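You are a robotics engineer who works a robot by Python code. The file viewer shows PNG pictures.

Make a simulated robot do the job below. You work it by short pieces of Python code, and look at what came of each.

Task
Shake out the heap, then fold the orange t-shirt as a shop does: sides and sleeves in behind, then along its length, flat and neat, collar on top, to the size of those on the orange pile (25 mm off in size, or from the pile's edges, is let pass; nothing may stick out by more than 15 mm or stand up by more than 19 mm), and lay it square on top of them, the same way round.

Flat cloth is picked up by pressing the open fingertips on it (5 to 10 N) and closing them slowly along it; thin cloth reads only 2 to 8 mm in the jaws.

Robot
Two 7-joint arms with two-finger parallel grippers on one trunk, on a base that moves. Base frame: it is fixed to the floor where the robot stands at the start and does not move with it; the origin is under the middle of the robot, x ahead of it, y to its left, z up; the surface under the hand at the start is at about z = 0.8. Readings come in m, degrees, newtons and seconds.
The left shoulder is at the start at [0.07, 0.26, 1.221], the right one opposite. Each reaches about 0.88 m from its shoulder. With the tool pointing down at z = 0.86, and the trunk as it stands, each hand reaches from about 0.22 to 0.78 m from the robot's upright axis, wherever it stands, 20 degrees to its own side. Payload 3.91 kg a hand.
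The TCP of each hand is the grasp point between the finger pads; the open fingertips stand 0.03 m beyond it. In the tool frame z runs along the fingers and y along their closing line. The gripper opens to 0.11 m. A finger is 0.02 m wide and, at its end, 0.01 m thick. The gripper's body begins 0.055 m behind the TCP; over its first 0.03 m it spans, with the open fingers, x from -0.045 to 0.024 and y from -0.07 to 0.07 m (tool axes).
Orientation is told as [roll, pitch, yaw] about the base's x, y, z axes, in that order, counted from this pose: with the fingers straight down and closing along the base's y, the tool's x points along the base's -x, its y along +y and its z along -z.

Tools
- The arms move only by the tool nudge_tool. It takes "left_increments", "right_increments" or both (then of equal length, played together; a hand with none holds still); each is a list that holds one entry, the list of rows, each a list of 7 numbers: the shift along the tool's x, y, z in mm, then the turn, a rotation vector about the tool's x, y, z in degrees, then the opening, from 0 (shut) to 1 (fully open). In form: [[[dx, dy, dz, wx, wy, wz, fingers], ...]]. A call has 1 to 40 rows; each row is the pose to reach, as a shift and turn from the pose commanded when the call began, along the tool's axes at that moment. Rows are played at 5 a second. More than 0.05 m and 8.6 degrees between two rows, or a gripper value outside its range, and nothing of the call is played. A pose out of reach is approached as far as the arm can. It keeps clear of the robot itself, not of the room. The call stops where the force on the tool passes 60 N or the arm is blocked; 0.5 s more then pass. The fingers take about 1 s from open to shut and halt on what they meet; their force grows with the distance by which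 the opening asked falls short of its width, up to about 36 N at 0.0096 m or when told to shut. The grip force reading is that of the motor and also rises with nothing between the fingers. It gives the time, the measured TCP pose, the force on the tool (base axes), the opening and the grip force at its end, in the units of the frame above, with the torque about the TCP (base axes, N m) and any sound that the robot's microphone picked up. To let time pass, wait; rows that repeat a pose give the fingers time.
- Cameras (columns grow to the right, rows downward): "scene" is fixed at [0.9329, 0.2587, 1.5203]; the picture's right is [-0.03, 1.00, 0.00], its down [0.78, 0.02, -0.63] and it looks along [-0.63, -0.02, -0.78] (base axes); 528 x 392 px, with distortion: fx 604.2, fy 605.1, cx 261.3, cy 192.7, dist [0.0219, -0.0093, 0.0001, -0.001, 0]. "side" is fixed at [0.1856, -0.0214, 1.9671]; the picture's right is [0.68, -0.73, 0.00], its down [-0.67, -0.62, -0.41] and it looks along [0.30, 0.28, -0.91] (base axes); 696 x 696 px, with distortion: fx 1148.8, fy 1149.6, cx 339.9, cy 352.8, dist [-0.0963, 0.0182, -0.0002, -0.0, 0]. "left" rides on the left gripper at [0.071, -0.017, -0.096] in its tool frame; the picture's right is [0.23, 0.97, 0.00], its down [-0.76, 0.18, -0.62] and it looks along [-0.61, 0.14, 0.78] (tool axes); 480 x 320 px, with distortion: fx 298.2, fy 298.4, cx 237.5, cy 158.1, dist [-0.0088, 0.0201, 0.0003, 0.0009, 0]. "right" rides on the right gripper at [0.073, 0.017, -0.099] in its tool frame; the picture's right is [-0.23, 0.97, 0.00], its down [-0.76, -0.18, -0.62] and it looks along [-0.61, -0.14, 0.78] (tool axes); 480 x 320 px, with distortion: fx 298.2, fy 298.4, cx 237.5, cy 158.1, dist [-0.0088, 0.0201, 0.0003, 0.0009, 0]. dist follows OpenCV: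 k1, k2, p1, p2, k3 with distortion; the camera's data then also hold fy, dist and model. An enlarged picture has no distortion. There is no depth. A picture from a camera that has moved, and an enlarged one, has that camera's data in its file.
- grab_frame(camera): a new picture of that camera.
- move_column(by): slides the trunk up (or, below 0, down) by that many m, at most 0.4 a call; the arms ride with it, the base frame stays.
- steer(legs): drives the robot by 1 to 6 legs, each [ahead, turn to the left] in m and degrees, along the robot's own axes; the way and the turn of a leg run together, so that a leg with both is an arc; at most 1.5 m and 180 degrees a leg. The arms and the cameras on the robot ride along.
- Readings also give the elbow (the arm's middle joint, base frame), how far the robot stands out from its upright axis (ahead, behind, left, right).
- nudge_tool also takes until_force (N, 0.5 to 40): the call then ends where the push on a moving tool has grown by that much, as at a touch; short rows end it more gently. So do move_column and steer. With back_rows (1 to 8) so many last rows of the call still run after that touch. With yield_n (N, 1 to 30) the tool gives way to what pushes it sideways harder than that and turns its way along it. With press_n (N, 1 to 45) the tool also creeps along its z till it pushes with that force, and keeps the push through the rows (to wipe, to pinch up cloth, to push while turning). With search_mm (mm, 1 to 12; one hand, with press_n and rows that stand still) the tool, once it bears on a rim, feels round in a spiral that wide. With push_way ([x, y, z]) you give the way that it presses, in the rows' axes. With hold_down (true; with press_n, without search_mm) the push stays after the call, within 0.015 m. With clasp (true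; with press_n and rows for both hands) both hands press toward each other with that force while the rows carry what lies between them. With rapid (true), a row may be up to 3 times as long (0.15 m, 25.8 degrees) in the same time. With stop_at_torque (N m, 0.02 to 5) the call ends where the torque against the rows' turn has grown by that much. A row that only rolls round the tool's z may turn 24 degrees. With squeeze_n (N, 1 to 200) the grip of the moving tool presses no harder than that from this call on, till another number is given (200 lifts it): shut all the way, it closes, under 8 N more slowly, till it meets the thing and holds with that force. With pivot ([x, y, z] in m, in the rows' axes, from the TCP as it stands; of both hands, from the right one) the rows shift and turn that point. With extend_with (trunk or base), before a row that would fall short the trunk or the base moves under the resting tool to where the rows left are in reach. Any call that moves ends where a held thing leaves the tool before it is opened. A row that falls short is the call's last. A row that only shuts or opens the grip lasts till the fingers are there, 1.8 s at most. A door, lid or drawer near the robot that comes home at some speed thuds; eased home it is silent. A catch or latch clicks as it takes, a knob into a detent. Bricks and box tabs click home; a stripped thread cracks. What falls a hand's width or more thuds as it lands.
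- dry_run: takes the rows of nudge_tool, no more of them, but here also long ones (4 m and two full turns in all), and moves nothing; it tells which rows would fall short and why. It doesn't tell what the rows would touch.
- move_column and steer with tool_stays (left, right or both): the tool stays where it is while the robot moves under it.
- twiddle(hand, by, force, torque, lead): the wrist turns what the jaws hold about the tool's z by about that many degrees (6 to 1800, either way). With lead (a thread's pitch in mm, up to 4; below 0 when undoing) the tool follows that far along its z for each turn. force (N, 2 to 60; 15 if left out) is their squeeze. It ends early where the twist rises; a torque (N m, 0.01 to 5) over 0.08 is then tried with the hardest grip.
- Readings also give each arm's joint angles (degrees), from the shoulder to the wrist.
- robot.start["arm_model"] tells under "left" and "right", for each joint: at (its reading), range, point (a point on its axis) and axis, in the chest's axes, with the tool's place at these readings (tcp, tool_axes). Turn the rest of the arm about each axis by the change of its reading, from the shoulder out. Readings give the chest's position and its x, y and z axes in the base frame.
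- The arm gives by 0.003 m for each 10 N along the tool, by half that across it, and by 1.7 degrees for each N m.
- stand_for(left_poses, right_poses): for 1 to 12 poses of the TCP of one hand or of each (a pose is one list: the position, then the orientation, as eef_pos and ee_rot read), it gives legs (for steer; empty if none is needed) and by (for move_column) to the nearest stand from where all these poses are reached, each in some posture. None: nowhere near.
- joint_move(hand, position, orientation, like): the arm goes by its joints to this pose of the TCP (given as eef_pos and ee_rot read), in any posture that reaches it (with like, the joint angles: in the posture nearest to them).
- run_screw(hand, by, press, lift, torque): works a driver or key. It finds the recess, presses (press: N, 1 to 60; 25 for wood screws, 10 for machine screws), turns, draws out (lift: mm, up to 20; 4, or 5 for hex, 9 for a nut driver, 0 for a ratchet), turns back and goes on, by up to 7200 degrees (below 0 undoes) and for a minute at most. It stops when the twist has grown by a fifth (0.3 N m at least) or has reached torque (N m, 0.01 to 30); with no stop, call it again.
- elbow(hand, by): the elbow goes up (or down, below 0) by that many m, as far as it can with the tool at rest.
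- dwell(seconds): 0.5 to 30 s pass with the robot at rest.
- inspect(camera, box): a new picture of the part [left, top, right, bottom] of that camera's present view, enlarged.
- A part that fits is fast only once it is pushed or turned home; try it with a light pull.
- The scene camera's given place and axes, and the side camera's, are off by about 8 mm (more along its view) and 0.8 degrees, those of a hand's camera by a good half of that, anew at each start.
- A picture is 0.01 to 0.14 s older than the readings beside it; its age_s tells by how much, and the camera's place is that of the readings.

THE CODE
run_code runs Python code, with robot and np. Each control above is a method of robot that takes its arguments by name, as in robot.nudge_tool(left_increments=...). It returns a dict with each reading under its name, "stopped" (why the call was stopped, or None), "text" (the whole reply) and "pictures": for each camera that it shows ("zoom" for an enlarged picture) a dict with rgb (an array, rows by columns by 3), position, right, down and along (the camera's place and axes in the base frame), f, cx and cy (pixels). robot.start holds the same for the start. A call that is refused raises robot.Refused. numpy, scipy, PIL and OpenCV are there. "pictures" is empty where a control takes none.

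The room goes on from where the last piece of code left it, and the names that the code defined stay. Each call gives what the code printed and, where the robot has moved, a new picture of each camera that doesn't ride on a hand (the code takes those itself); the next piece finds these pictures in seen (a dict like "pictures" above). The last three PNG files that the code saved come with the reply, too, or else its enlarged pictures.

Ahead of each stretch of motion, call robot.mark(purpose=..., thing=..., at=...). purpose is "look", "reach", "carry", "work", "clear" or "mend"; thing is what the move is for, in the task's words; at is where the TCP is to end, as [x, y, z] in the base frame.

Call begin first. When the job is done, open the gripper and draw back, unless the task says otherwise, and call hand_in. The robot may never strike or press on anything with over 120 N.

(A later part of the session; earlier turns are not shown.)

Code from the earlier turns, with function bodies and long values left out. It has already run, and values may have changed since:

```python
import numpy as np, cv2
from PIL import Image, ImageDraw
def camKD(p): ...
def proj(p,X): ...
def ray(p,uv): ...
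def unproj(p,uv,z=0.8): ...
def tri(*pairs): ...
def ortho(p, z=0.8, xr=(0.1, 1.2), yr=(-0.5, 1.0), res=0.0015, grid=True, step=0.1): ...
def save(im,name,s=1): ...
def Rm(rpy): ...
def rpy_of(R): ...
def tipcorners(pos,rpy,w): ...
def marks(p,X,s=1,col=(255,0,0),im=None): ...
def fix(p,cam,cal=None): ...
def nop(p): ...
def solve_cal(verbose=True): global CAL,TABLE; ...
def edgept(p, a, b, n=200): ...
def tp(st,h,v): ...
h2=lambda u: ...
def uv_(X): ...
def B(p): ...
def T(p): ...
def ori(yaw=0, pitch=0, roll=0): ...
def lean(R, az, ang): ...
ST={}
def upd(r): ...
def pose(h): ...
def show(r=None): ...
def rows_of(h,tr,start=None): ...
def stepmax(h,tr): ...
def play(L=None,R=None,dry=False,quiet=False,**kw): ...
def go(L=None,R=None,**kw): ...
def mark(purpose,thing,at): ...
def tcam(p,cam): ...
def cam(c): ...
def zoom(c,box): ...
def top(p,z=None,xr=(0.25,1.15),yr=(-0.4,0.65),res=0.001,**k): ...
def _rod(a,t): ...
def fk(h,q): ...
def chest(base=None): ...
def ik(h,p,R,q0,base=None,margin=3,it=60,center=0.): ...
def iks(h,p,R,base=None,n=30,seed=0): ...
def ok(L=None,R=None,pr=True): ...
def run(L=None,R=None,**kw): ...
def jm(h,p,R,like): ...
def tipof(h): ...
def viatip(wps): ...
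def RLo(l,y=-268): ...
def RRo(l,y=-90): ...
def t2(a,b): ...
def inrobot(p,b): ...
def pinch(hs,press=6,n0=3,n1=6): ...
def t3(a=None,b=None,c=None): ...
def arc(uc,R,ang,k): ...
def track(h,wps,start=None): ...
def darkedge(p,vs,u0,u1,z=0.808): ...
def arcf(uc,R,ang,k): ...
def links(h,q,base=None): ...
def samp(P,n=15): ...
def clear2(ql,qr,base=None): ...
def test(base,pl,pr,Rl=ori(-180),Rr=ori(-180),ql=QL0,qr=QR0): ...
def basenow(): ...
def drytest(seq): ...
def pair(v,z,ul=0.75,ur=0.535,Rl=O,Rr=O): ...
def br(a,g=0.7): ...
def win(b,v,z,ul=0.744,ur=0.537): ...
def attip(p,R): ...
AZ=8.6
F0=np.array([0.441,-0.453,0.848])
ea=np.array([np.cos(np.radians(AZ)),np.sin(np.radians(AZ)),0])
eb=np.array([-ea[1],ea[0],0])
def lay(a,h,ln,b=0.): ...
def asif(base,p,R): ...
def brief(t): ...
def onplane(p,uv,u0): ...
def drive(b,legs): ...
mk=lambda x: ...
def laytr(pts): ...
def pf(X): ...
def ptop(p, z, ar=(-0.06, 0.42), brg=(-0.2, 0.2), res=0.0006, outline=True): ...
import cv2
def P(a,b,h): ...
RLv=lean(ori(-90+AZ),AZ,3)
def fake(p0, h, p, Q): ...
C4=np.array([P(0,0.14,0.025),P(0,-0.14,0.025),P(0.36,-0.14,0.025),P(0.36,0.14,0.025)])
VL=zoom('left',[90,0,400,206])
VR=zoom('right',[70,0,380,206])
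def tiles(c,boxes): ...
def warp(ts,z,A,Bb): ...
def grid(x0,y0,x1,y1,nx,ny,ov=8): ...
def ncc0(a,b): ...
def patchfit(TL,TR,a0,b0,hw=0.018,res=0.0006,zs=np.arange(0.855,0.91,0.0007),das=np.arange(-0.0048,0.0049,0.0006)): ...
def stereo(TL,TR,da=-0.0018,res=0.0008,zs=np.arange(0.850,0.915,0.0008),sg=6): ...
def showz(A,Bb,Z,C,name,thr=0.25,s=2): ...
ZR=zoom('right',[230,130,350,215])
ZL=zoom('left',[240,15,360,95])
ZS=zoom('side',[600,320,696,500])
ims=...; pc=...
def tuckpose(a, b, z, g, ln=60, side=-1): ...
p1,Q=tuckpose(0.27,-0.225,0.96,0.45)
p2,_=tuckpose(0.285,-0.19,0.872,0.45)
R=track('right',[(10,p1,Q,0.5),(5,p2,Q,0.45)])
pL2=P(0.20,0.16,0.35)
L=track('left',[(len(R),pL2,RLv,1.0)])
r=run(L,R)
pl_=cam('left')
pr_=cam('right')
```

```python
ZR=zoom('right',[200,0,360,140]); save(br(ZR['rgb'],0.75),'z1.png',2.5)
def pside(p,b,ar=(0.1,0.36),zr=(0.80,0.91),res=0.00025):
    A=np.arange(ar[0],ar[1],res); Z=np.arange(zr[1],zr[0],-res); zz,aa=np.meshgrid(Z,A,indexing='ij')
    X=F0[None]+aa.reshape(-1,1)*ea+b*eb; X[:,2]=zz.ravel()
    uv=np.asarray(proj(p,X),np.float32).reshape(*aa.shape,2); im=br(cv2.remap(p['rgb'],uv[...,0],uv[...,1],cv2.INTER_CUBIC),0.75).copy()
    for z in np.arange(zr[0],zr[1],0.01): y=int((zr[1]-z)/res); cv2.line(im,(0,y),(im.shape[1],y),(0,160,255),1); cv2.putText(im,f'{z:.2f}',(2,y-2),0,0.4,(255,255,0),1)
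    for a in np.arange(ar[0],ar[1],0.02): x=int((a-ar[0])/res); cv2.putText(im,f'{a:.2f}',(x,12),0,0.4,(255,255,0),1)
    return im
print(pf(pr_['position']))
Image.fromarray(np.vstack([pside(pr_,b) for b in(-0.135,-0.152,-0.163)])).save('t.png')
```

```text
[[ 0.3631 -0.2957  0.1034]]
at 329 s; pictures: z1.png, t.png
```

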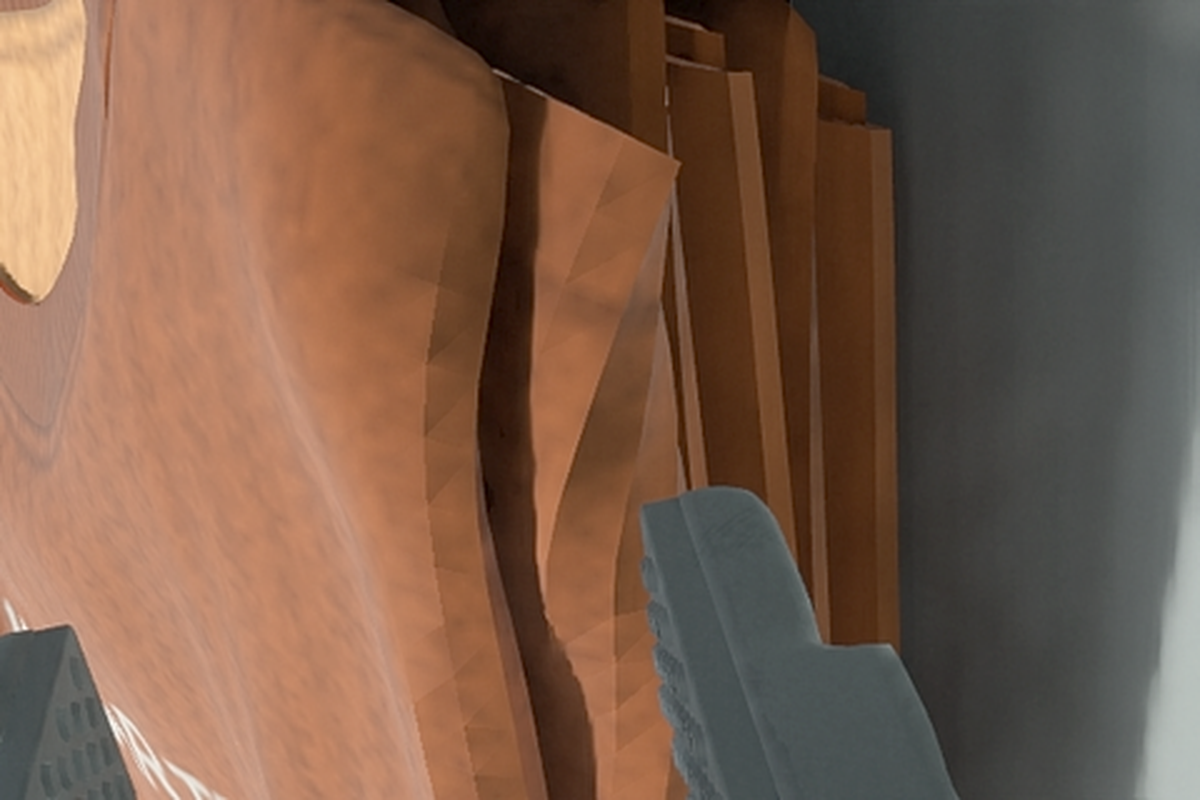

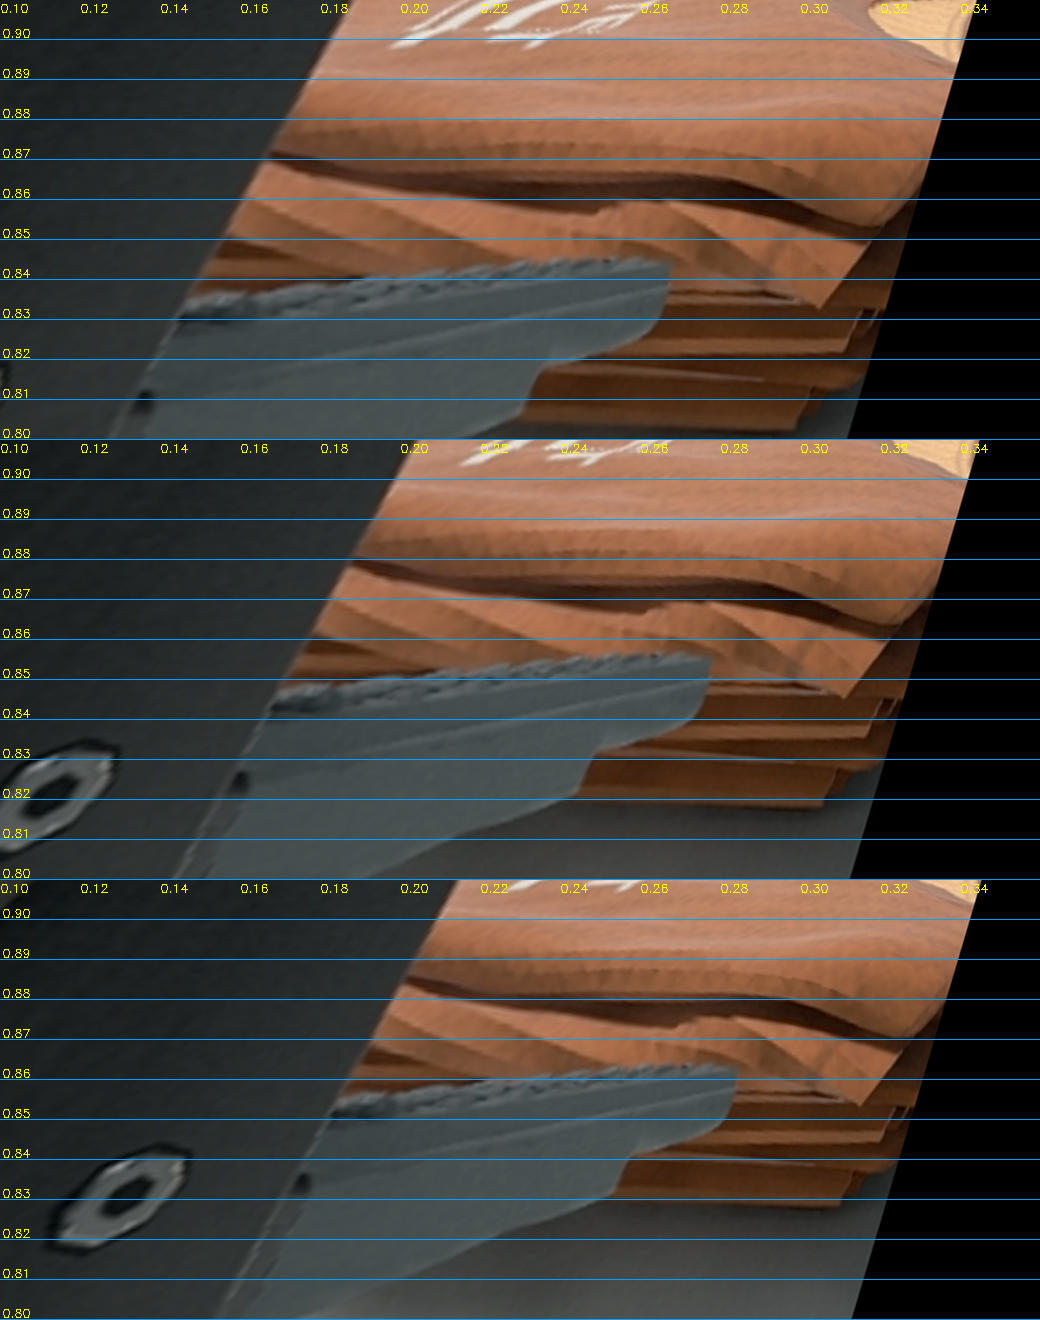

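```python
def tk(pts,g=0.45,ln=60,h='right',side=-1):
    return track(h,[(n,*tuckpose(a,b,z,(rest[0] if rest else g),(rest[1] if len(rest)>1 else ln),side),(rest[0] if rest else g)) for n,a,b,z,*rest in pts])
R=tk([(3,0.277,-0.168,0.869),(2,0.276,-0.158,0.862),(5,0.276,-0.128,0.859)])
mark('mend','far right side fold of the orange t-shirt',R[-1][0])
r=run(None,R,until_force=7)
pl_=cam('left'); pr_=cam('right')
ZR=zoom('right',[160,0,400,200]); ZL=zoom('left',[150,90,330,210])
Image.fromarray(br(np.hstack([ZL['rgb'],ZR['rgb']]),0.75)).resize((1920,640),Image.BICUBIC).save('o.png')
```

```text
stopped: None
left [ 0.6152 -0.2651  1.1974] ypr [-81.2  -0.1   3.1] w 0.11 gf 0.0 F [ 0.1 -0.2 -0.2] elb [ 0.53 -0.05  1.53] q [125.4, 17.6, -109.7, 119.6, -67.0, 22.2, 105.4]
right [ 0.7355 -0.5493  0.9038] ypr [-171.4   -0.1  -59.7] w 0.0488 gf 0.0 F [ 2.3 -3.4  2.5] elb [ 0.56 -0.86  1.17] q [61.6, 38.1, -92.0, 71.2, -34.8, 38.6, -57.1]
t 332.1 base [ 0.183 -0.42 ] 4.4 chest z 1.3238
at 332 s; pictures: scene, side, o.png
```

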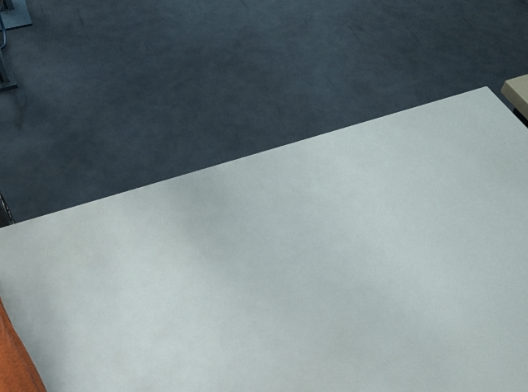

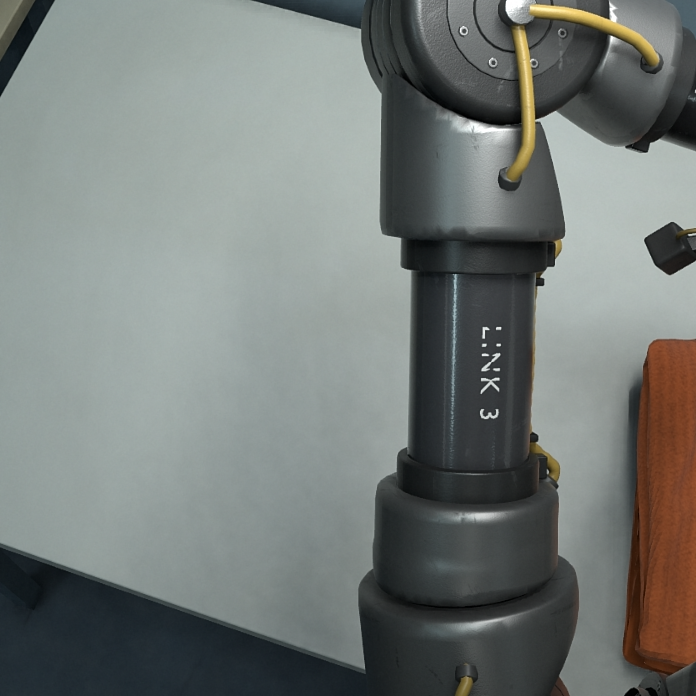

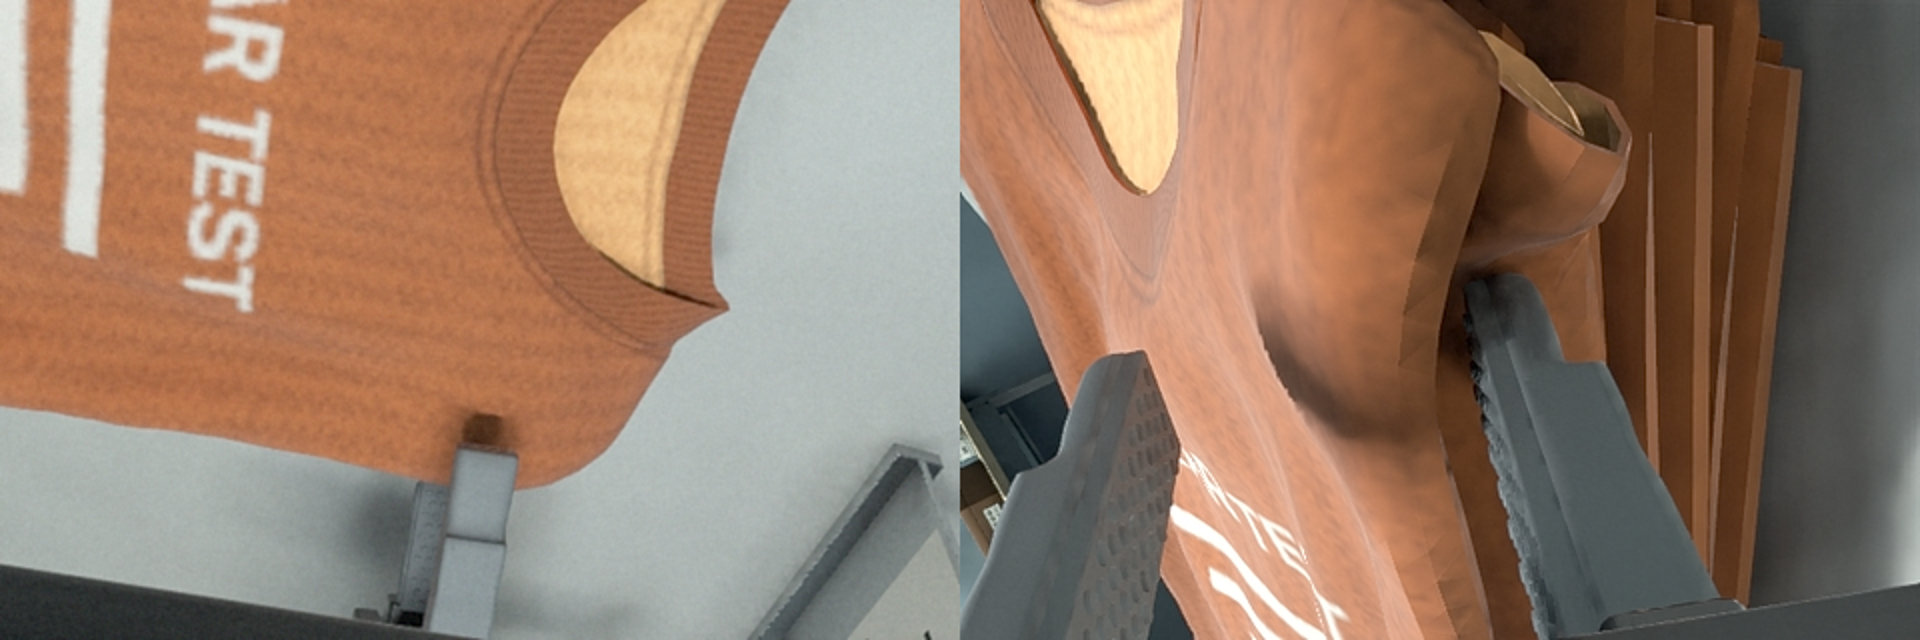

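```python
ZS=zoom('side',[600,320,696,690]); ZS1=zoom('side',[600,320,696,500]); ZS2=zoom('side',[600,500,696,690])
VL2=zoom('left',[50,0,340,200])
ims=[ptop(ZS,0.865,brg=(0.06,0.2),res=0.0005),ptop(VL2,0.878,res=0.0005),ptop(pr_,0.862,brg=(-0.2,-0.05),res=0.0005)]
Image.fromarray(np.hstack(ims)).save('t.png')
save(br(pr_['rgb'],0.75),'r.png',2.5)
```

```text
at 332 s; pictures: t.png, r.png
```

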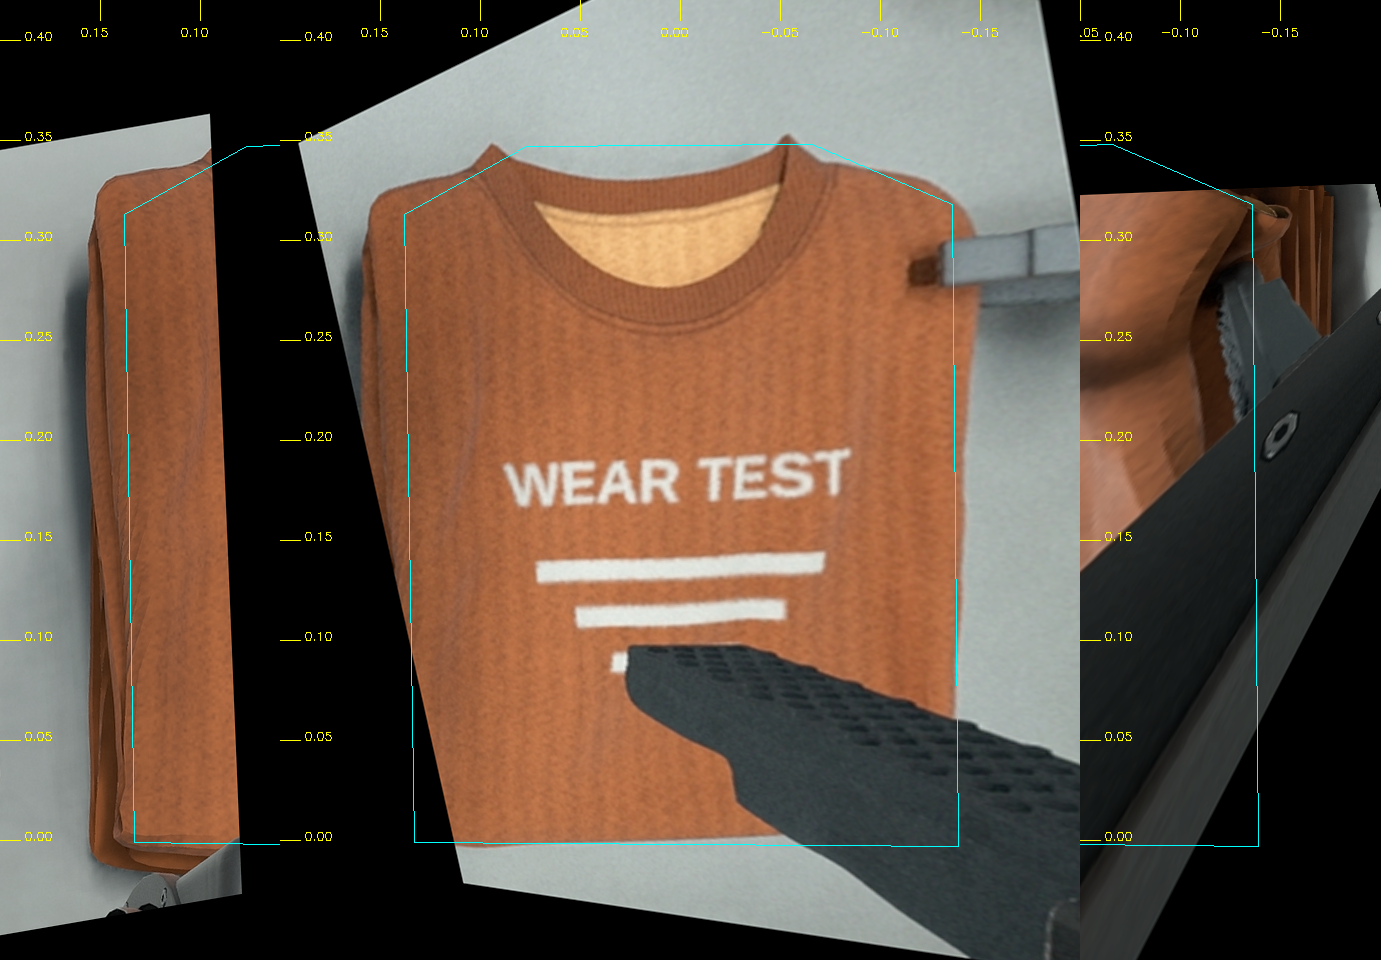

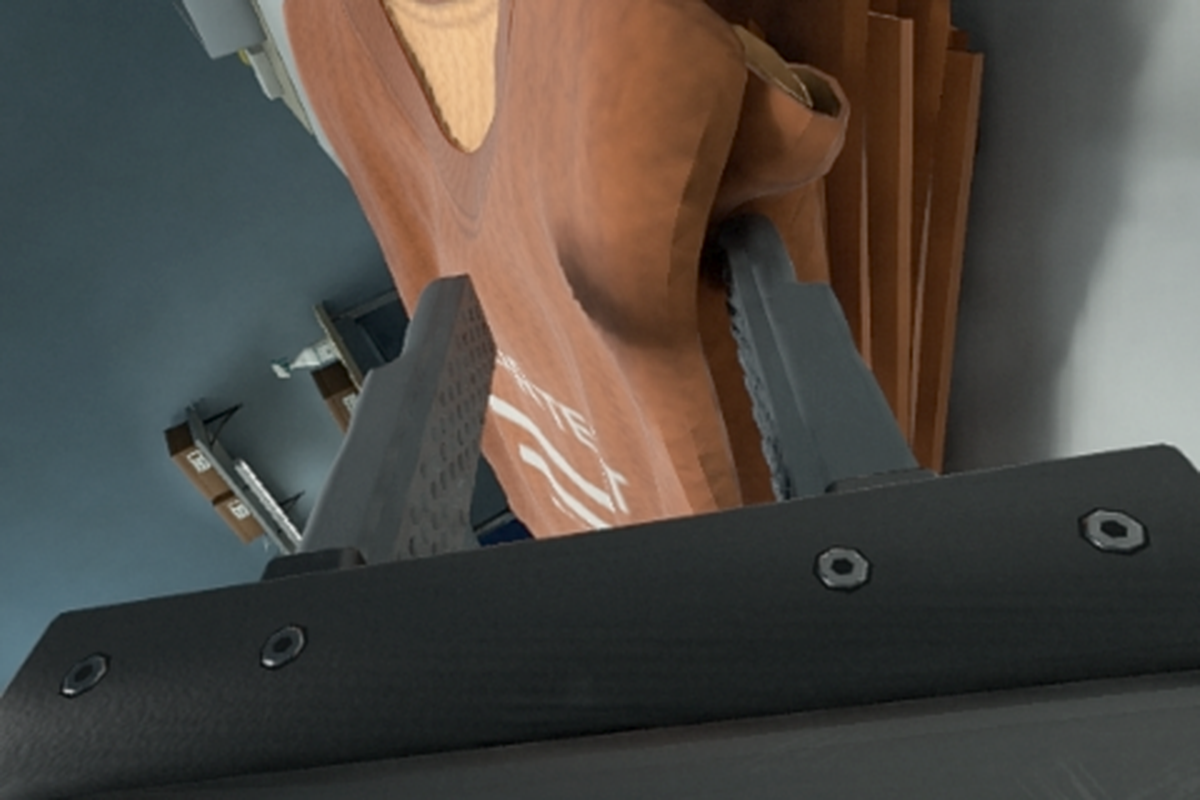

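```python
p1,QL=tuckpose(0.265,0.23,0.96,0.45,60,1); p2,_=tuckpose(0.272,0.192,0.876,0.45,60,1)
L=track('left',[(10,p1,QL,0.5),(5,p2,QL,0.45)])
print(len(L),brief(robot.dry_run(left_increments=[rows_of('left',L)])['text']))
mark('mend','far left side fold of the orange t-shirt',p2)
r=run(L,None)
pl_=cam('left'); pr_=cam('right')
Image.fromarray(br(np.hstack([pl_['rgb'],pr_['rgb']]),0.8)).resize((1920,640),Image.BICUBIC).save('o.png')
print(pf(pl_['position']))
Image.fromarray(np.vstack([pside(pl_,b) for b in(0.14,0.155)])).save('t.png')
```

```text
18 every row is in reach
stopped: None
left [ 0.6802 -0.2143  0.9191] ypr [-171.8    0.1   60.2] w 0.0502 gf 0.0 F [-0.1 -1.2  0.5] elb [0.48 0.11 1.22] q [70.7, 44.2, -114.9, 88.8, -5.4, 27.9, -36.4]
right [ 0.735  -0.5487  0.9027] ypr [-171.4   -0.   -59.8] w 0.0488 gf 0.2 F [ 1.3 -1.6  2.1] elb [ 0.57 -0.86  1.17] q [62.2, 38.1, -93.6, 71.5, -33.0, 39.0, -56.0]
t 336.2 base [ 0.183 -0.42 ] 4.4 chest z 1.3238
[[0.3496 0.3019 0.1029]]
at 336 s; pictures: scene, side, o.png, t.png
```

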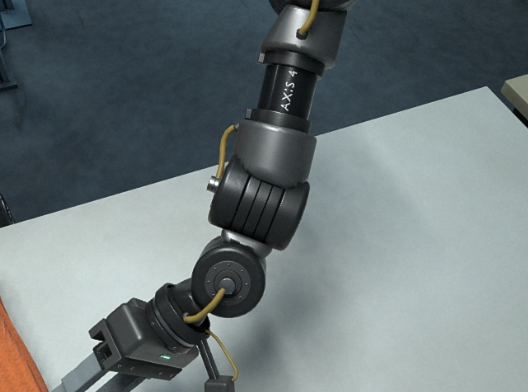

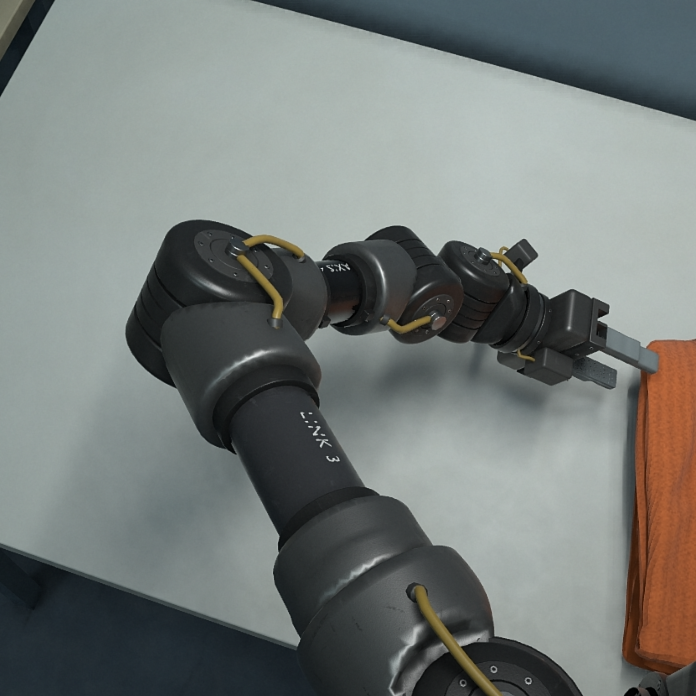

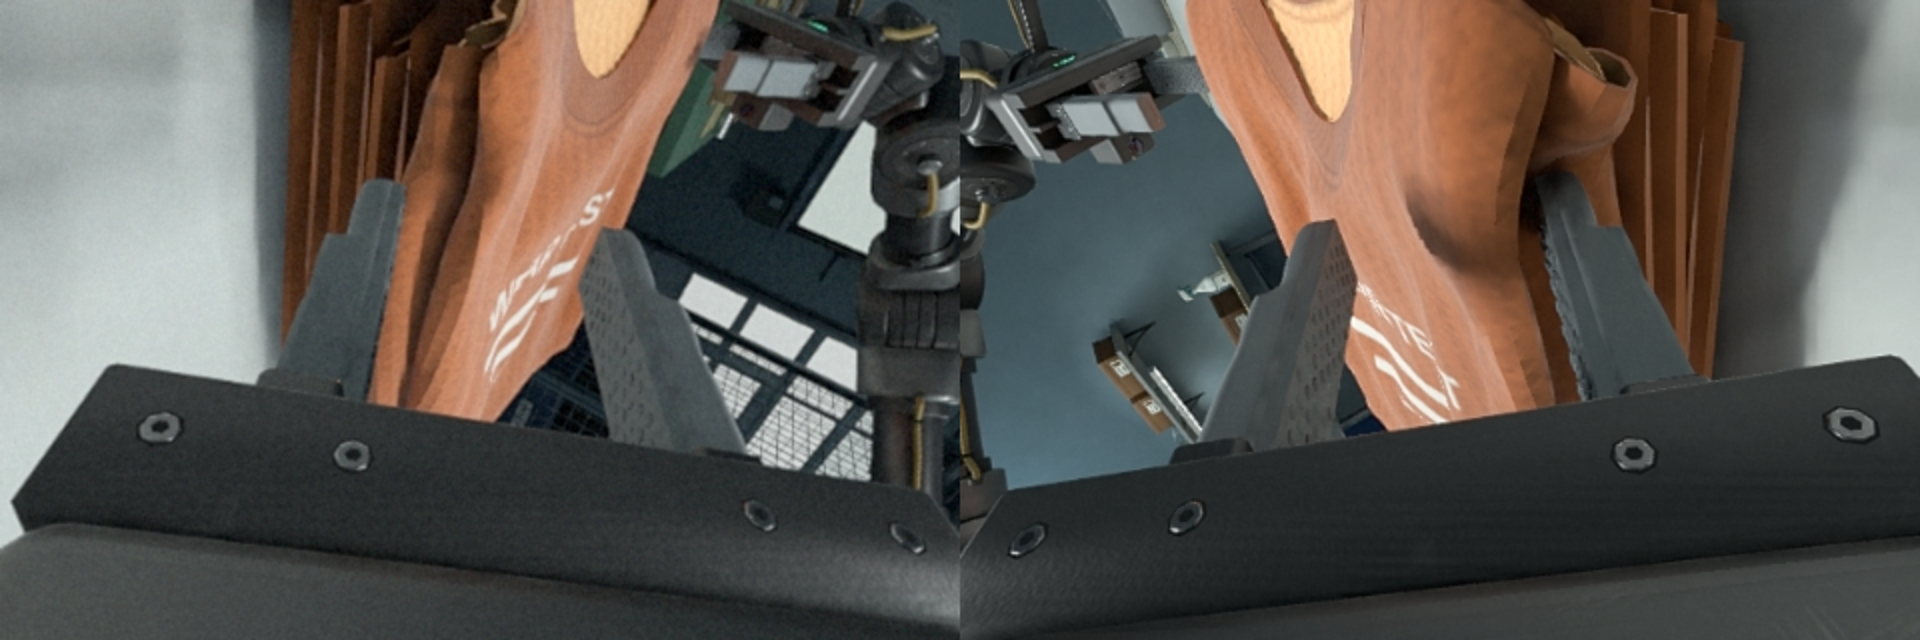

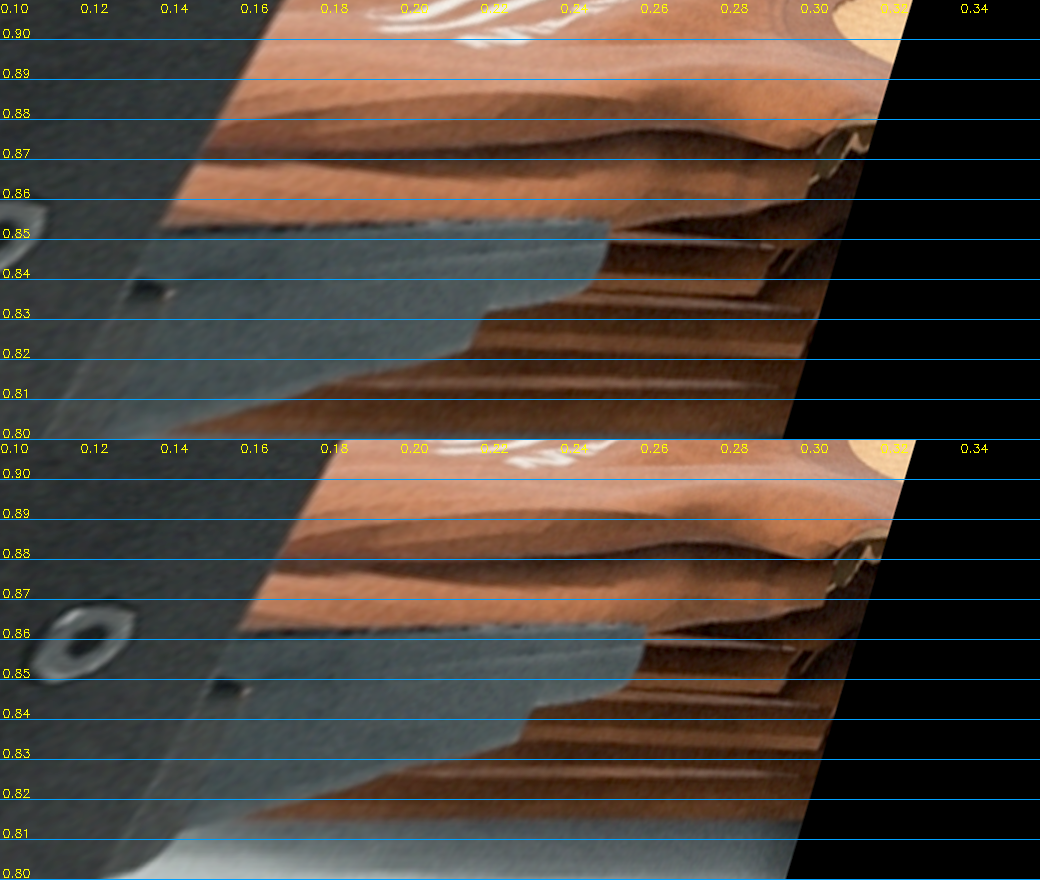

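```python
L=tk([(3,0.268,0.163,0.874),(2,0.267,0.153,0.872),(5,0.266,0.126,0.868)],h='left',side=1)
r=run(L,None,until_force=7)
def look2(name='o.png'):
    global pl_,pr_
    pl_=cam('left'); pr_=cam('right'); a=zoom('left',[120,0,400,200]); b=zoom('right',[90,0,370,200])
    Image.fromarray(br(np.hstack([a['rgb'],b['rgb']]),0.75)).resize((1920,640),Image.BICUBIC).save(name)
look2()
ZS=zoom('side',[600,320,696,690]); Image.fromarray(ptop(ZS,0.87,brg=(0.06,0.2),res=0.0005)).save('t.png')
```

```text
stopped: None
left [ 0.6833 -0.2782  0.9123] ypr [-171.2    0.1   60.1] w 0.05 gf 0.1 F [-0.6 -0.4  1.3] elb [0.51 0.08 1.2 ] q [69.1, 37.7, -113.9, 89.6, -4.1, 20.2, -33.6]
right [ 0.7348 -0.5487  0.9028] ypr [-171.4   -0.1  -59.8] w 0.0488 gf 0.0 F [ 1.5 -1.3  1.8] elb [ 0.57 -0.86  1.18] q [62.1, 38.1, -93.7, 71.4, -33.0, 39.1, -56.1]
t 339.2 base [ 0.183 -0.42 ] 4.4 chest z 1.3245
at 339 s; pictures: scene, side, o.png, t.png
```

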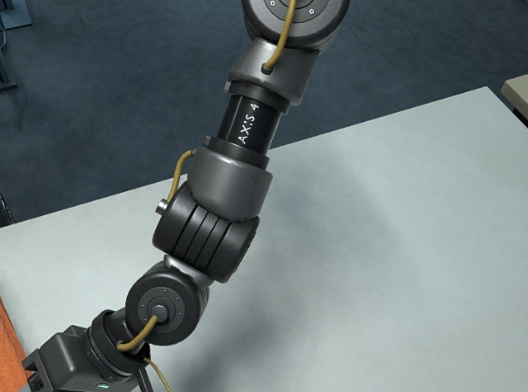

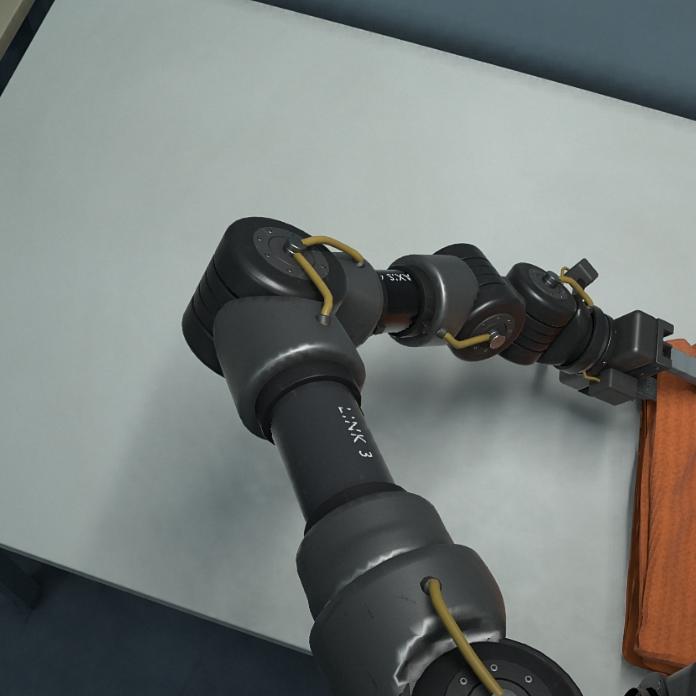

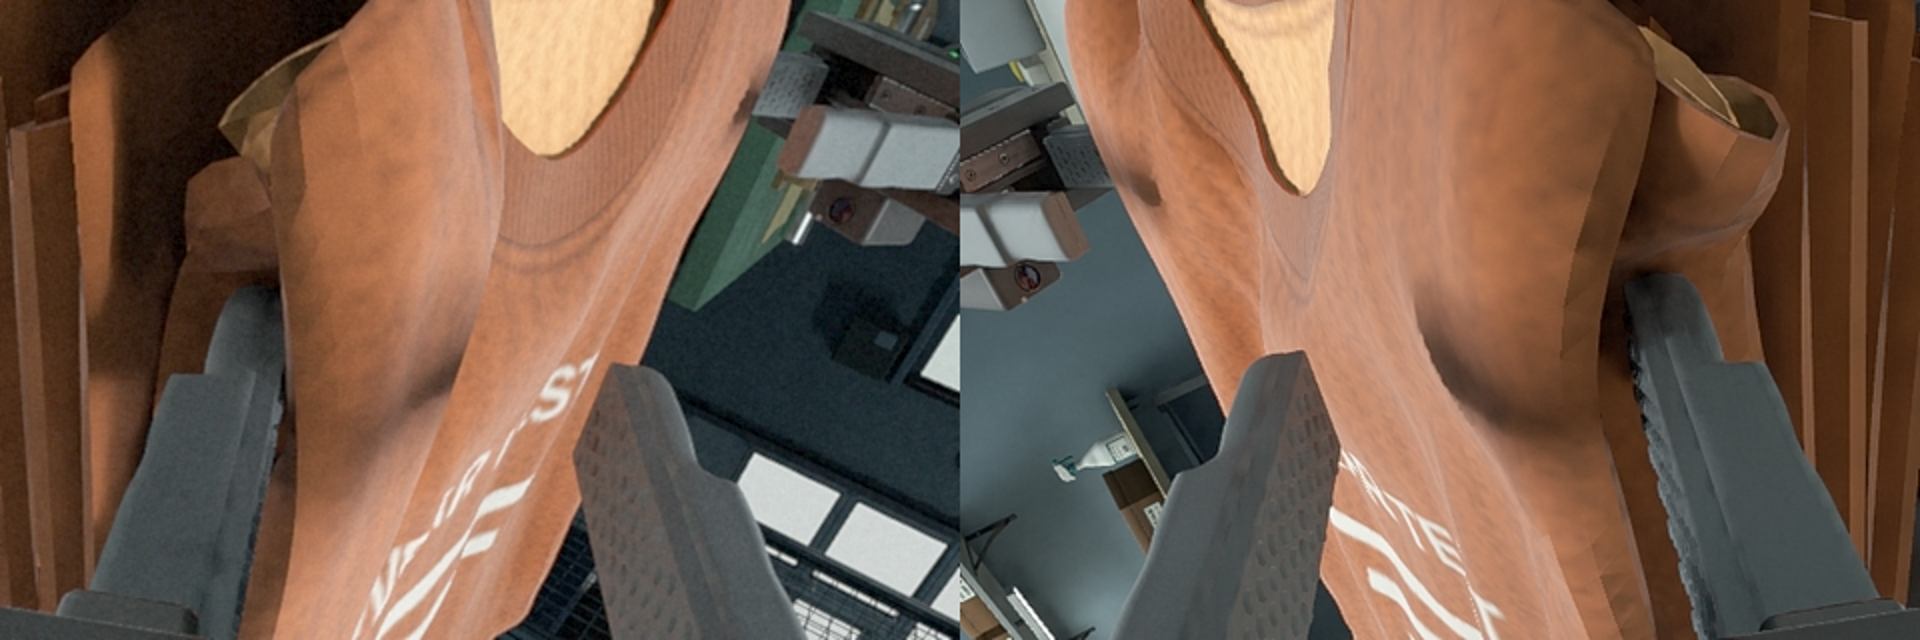

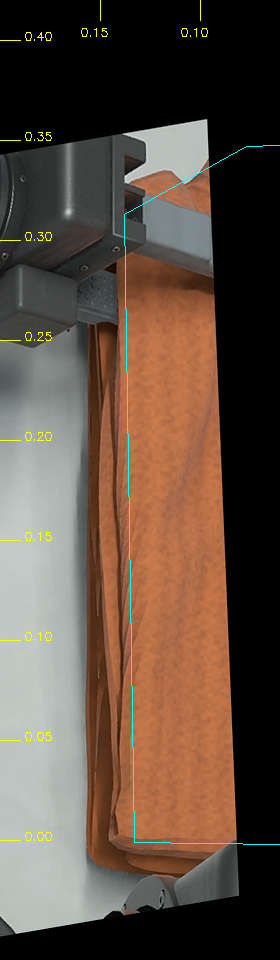

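```python
L=tk([(4,0.268,0.117,0.867)],h='left',side=1); R=tk([(1,0.276,-0.128,0.8615),(3,0.277,-0.114,0.863)])
r=run(L,R,until_force=7)
look2()
ZS=zoom('side',[600,320,696,690]); Image.fromarray(ptop(ZS,0.87,brg=(0.06,0.2),res=0.0005)).save('t.png')
```

```text
stopped: None
left [ 0.6869 -0.2864  0.9102] ypr [-171.2   -0.1   59.6] w 0.05 gf 0.1 F [-0.9  0.1  2.9] elb [0.51 0.07 1.2 ] q [69.0, 36.3, -113.7, 88.8, -4.6, 19.4, -33.3]
right [ 0.7333 -0.5339  0.907 ] ypr [-171.3    0.1  -60.3] w 0.0486 gf 0.0 F [ 1.5 -2.9  3.3] elb [ 0.57 -0.86  1.17] q [61.9, 37.2, -92.8, 72.3, -32.8, 37.9, -55.0]
t 340.6 base [ 0.183 -0.42 ] 4.4 chest z 1.3245
at 341 s; pictures: scene, side, o.png, t.png
```

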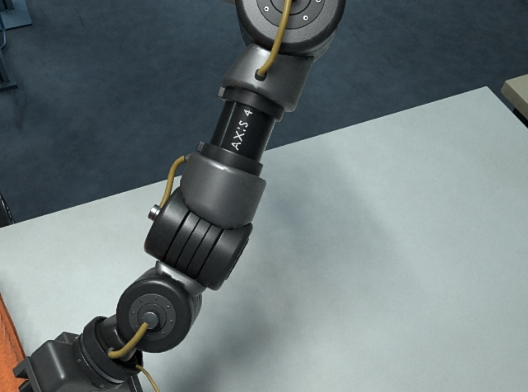

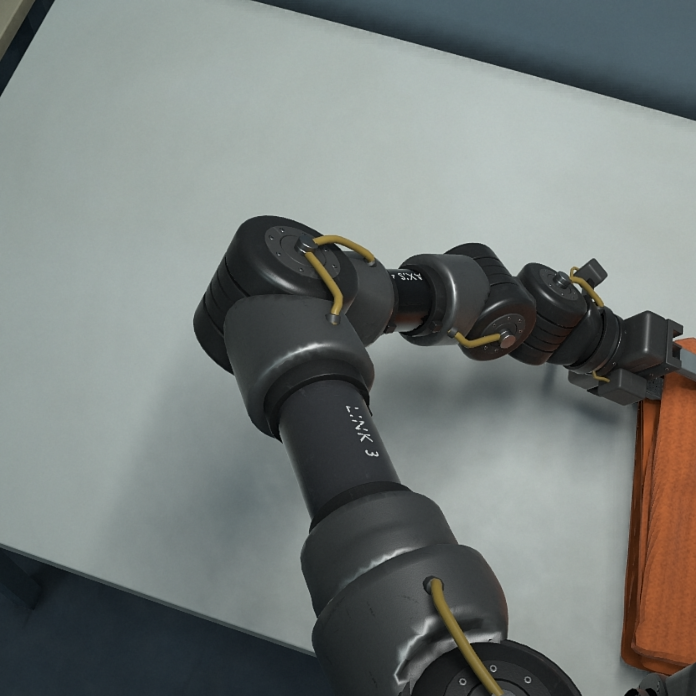

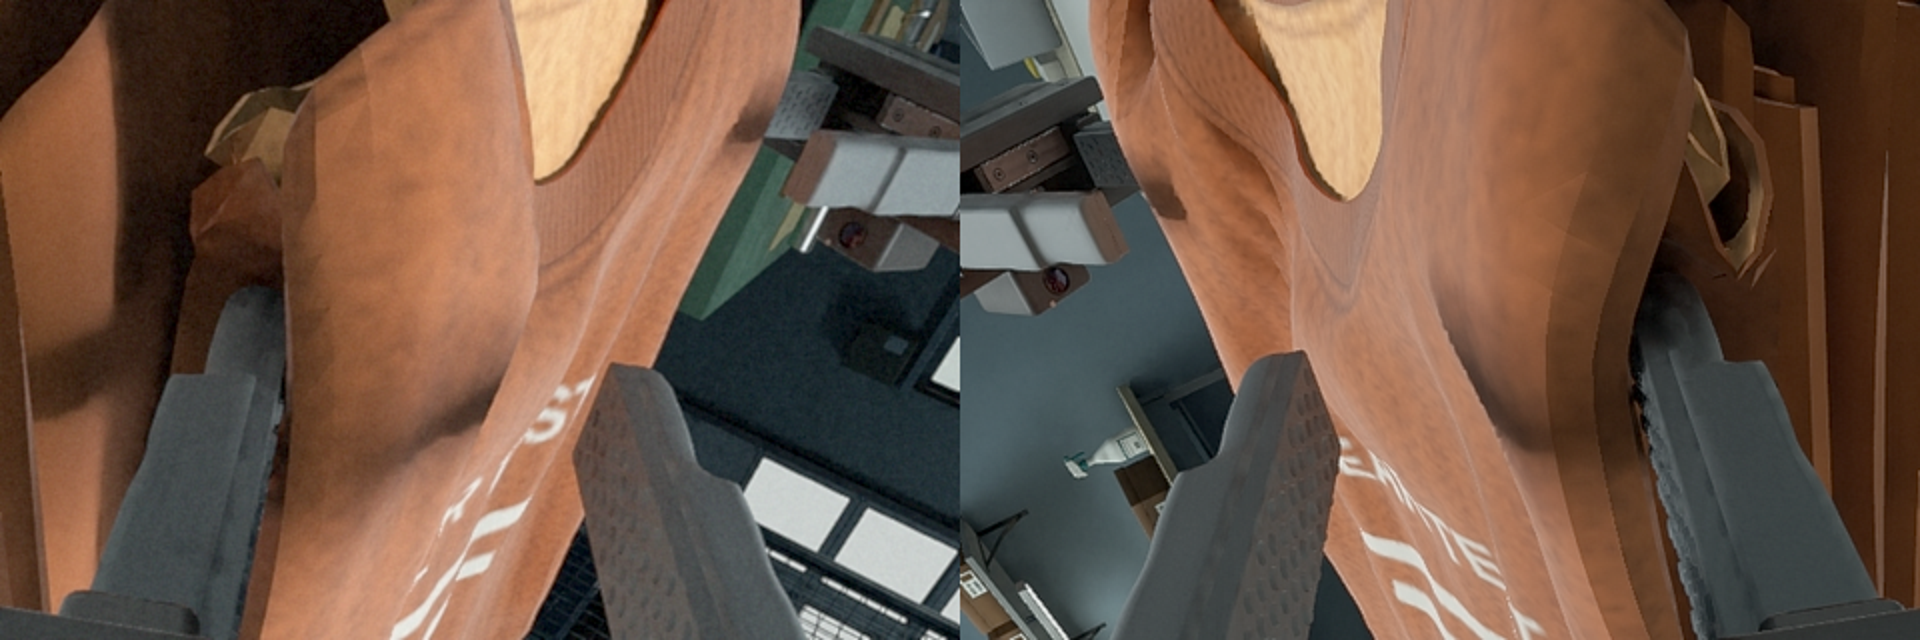

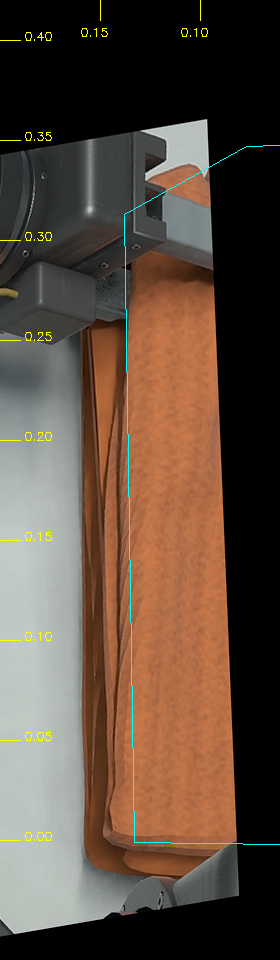

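```python
QV=lean(ori(-180+AZ),AZ,12); PVL=P(0.295,0.14,0.44); PVR=P(0.295,-0.14,0.44)
def exitw(side,a0,b0,z0):
    pts=[(2,a0+0.003,b0,z0+0.007),(4,0.325,b0,z0+0.008),(3,0.357,b0+0.004*side,z0+0.010),(2,0.355,b0+0.02*side,z0+0.05)]
    return [(n,*tuckpose(a,b,z,0.45,60,side),0.45) for n,a,b,z in pts]
L=track('left',exitw(1,0.268,0.117,0.867)+[(10,PVL,QV,1.0)]); R=track('right',exitw(-1,0.277,-0.114,0.863)+[(10,PVR,QV,1.0)])
print(len(L),len(R),np.round(proj(fake(pl_,'left',PVL,QV),C4)).tolist(),np.round(proj(fake(pr_,'right',PVR,QV),C4)).tolist())
mark('clear','folded orange t-shirt',PVL)
r=run(L,R)
pl_=cam('left'); pr_=cam('right')
VL=zoom('left',[110,0,420,206]); VR=zoom('right',[60,0,370,206])
Image.fromarray(br(np.hstack([VL['rgb'],VR['rgb']]),0.85)).resize((1920,640),Image.BICUBIC).save('o.png')
Image.fromarray(np.hstack([ptop(VL,0.875),ptop(VR,0.875)])).save('t.png')
```

```text
21 21 [[200.0, 191.0], [324.0, 211.0], [397.0, 43.0], [238.0, 3.0]] [[155.0, 213.0], [280.0, 193.0], [243.0, 4.0], [84.0, 45.0]]
stopped: None
left [ 0.7113 -0.2708  1.288 ] ypr [-171.5  -12.2    0.3] w 0.11 gf 0.1 F [ 0.  -0.1  0.2] elb [ 0.5  -0.09  1.58] q [135.3, 11.3, -117.4, 98.3, -65.9, 29.1, -0.7]
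right [ 0.7519 -0.547   1.2879] ypr [-171.4  -12.     0. ] w 0.1096 gf 0.1 F [ 0.9 -0.4  0.2] elb [ 0.56 -0.76  1.56] q [132.2, 20.0, -115.4, 97.1, -71.4, 26.5, -18.9]
t 346.5 base [ 0.183 -0.42 ] 4.4 chest z 1.3238
at 347 s; pictures: scene, side, o.png, t.png
```

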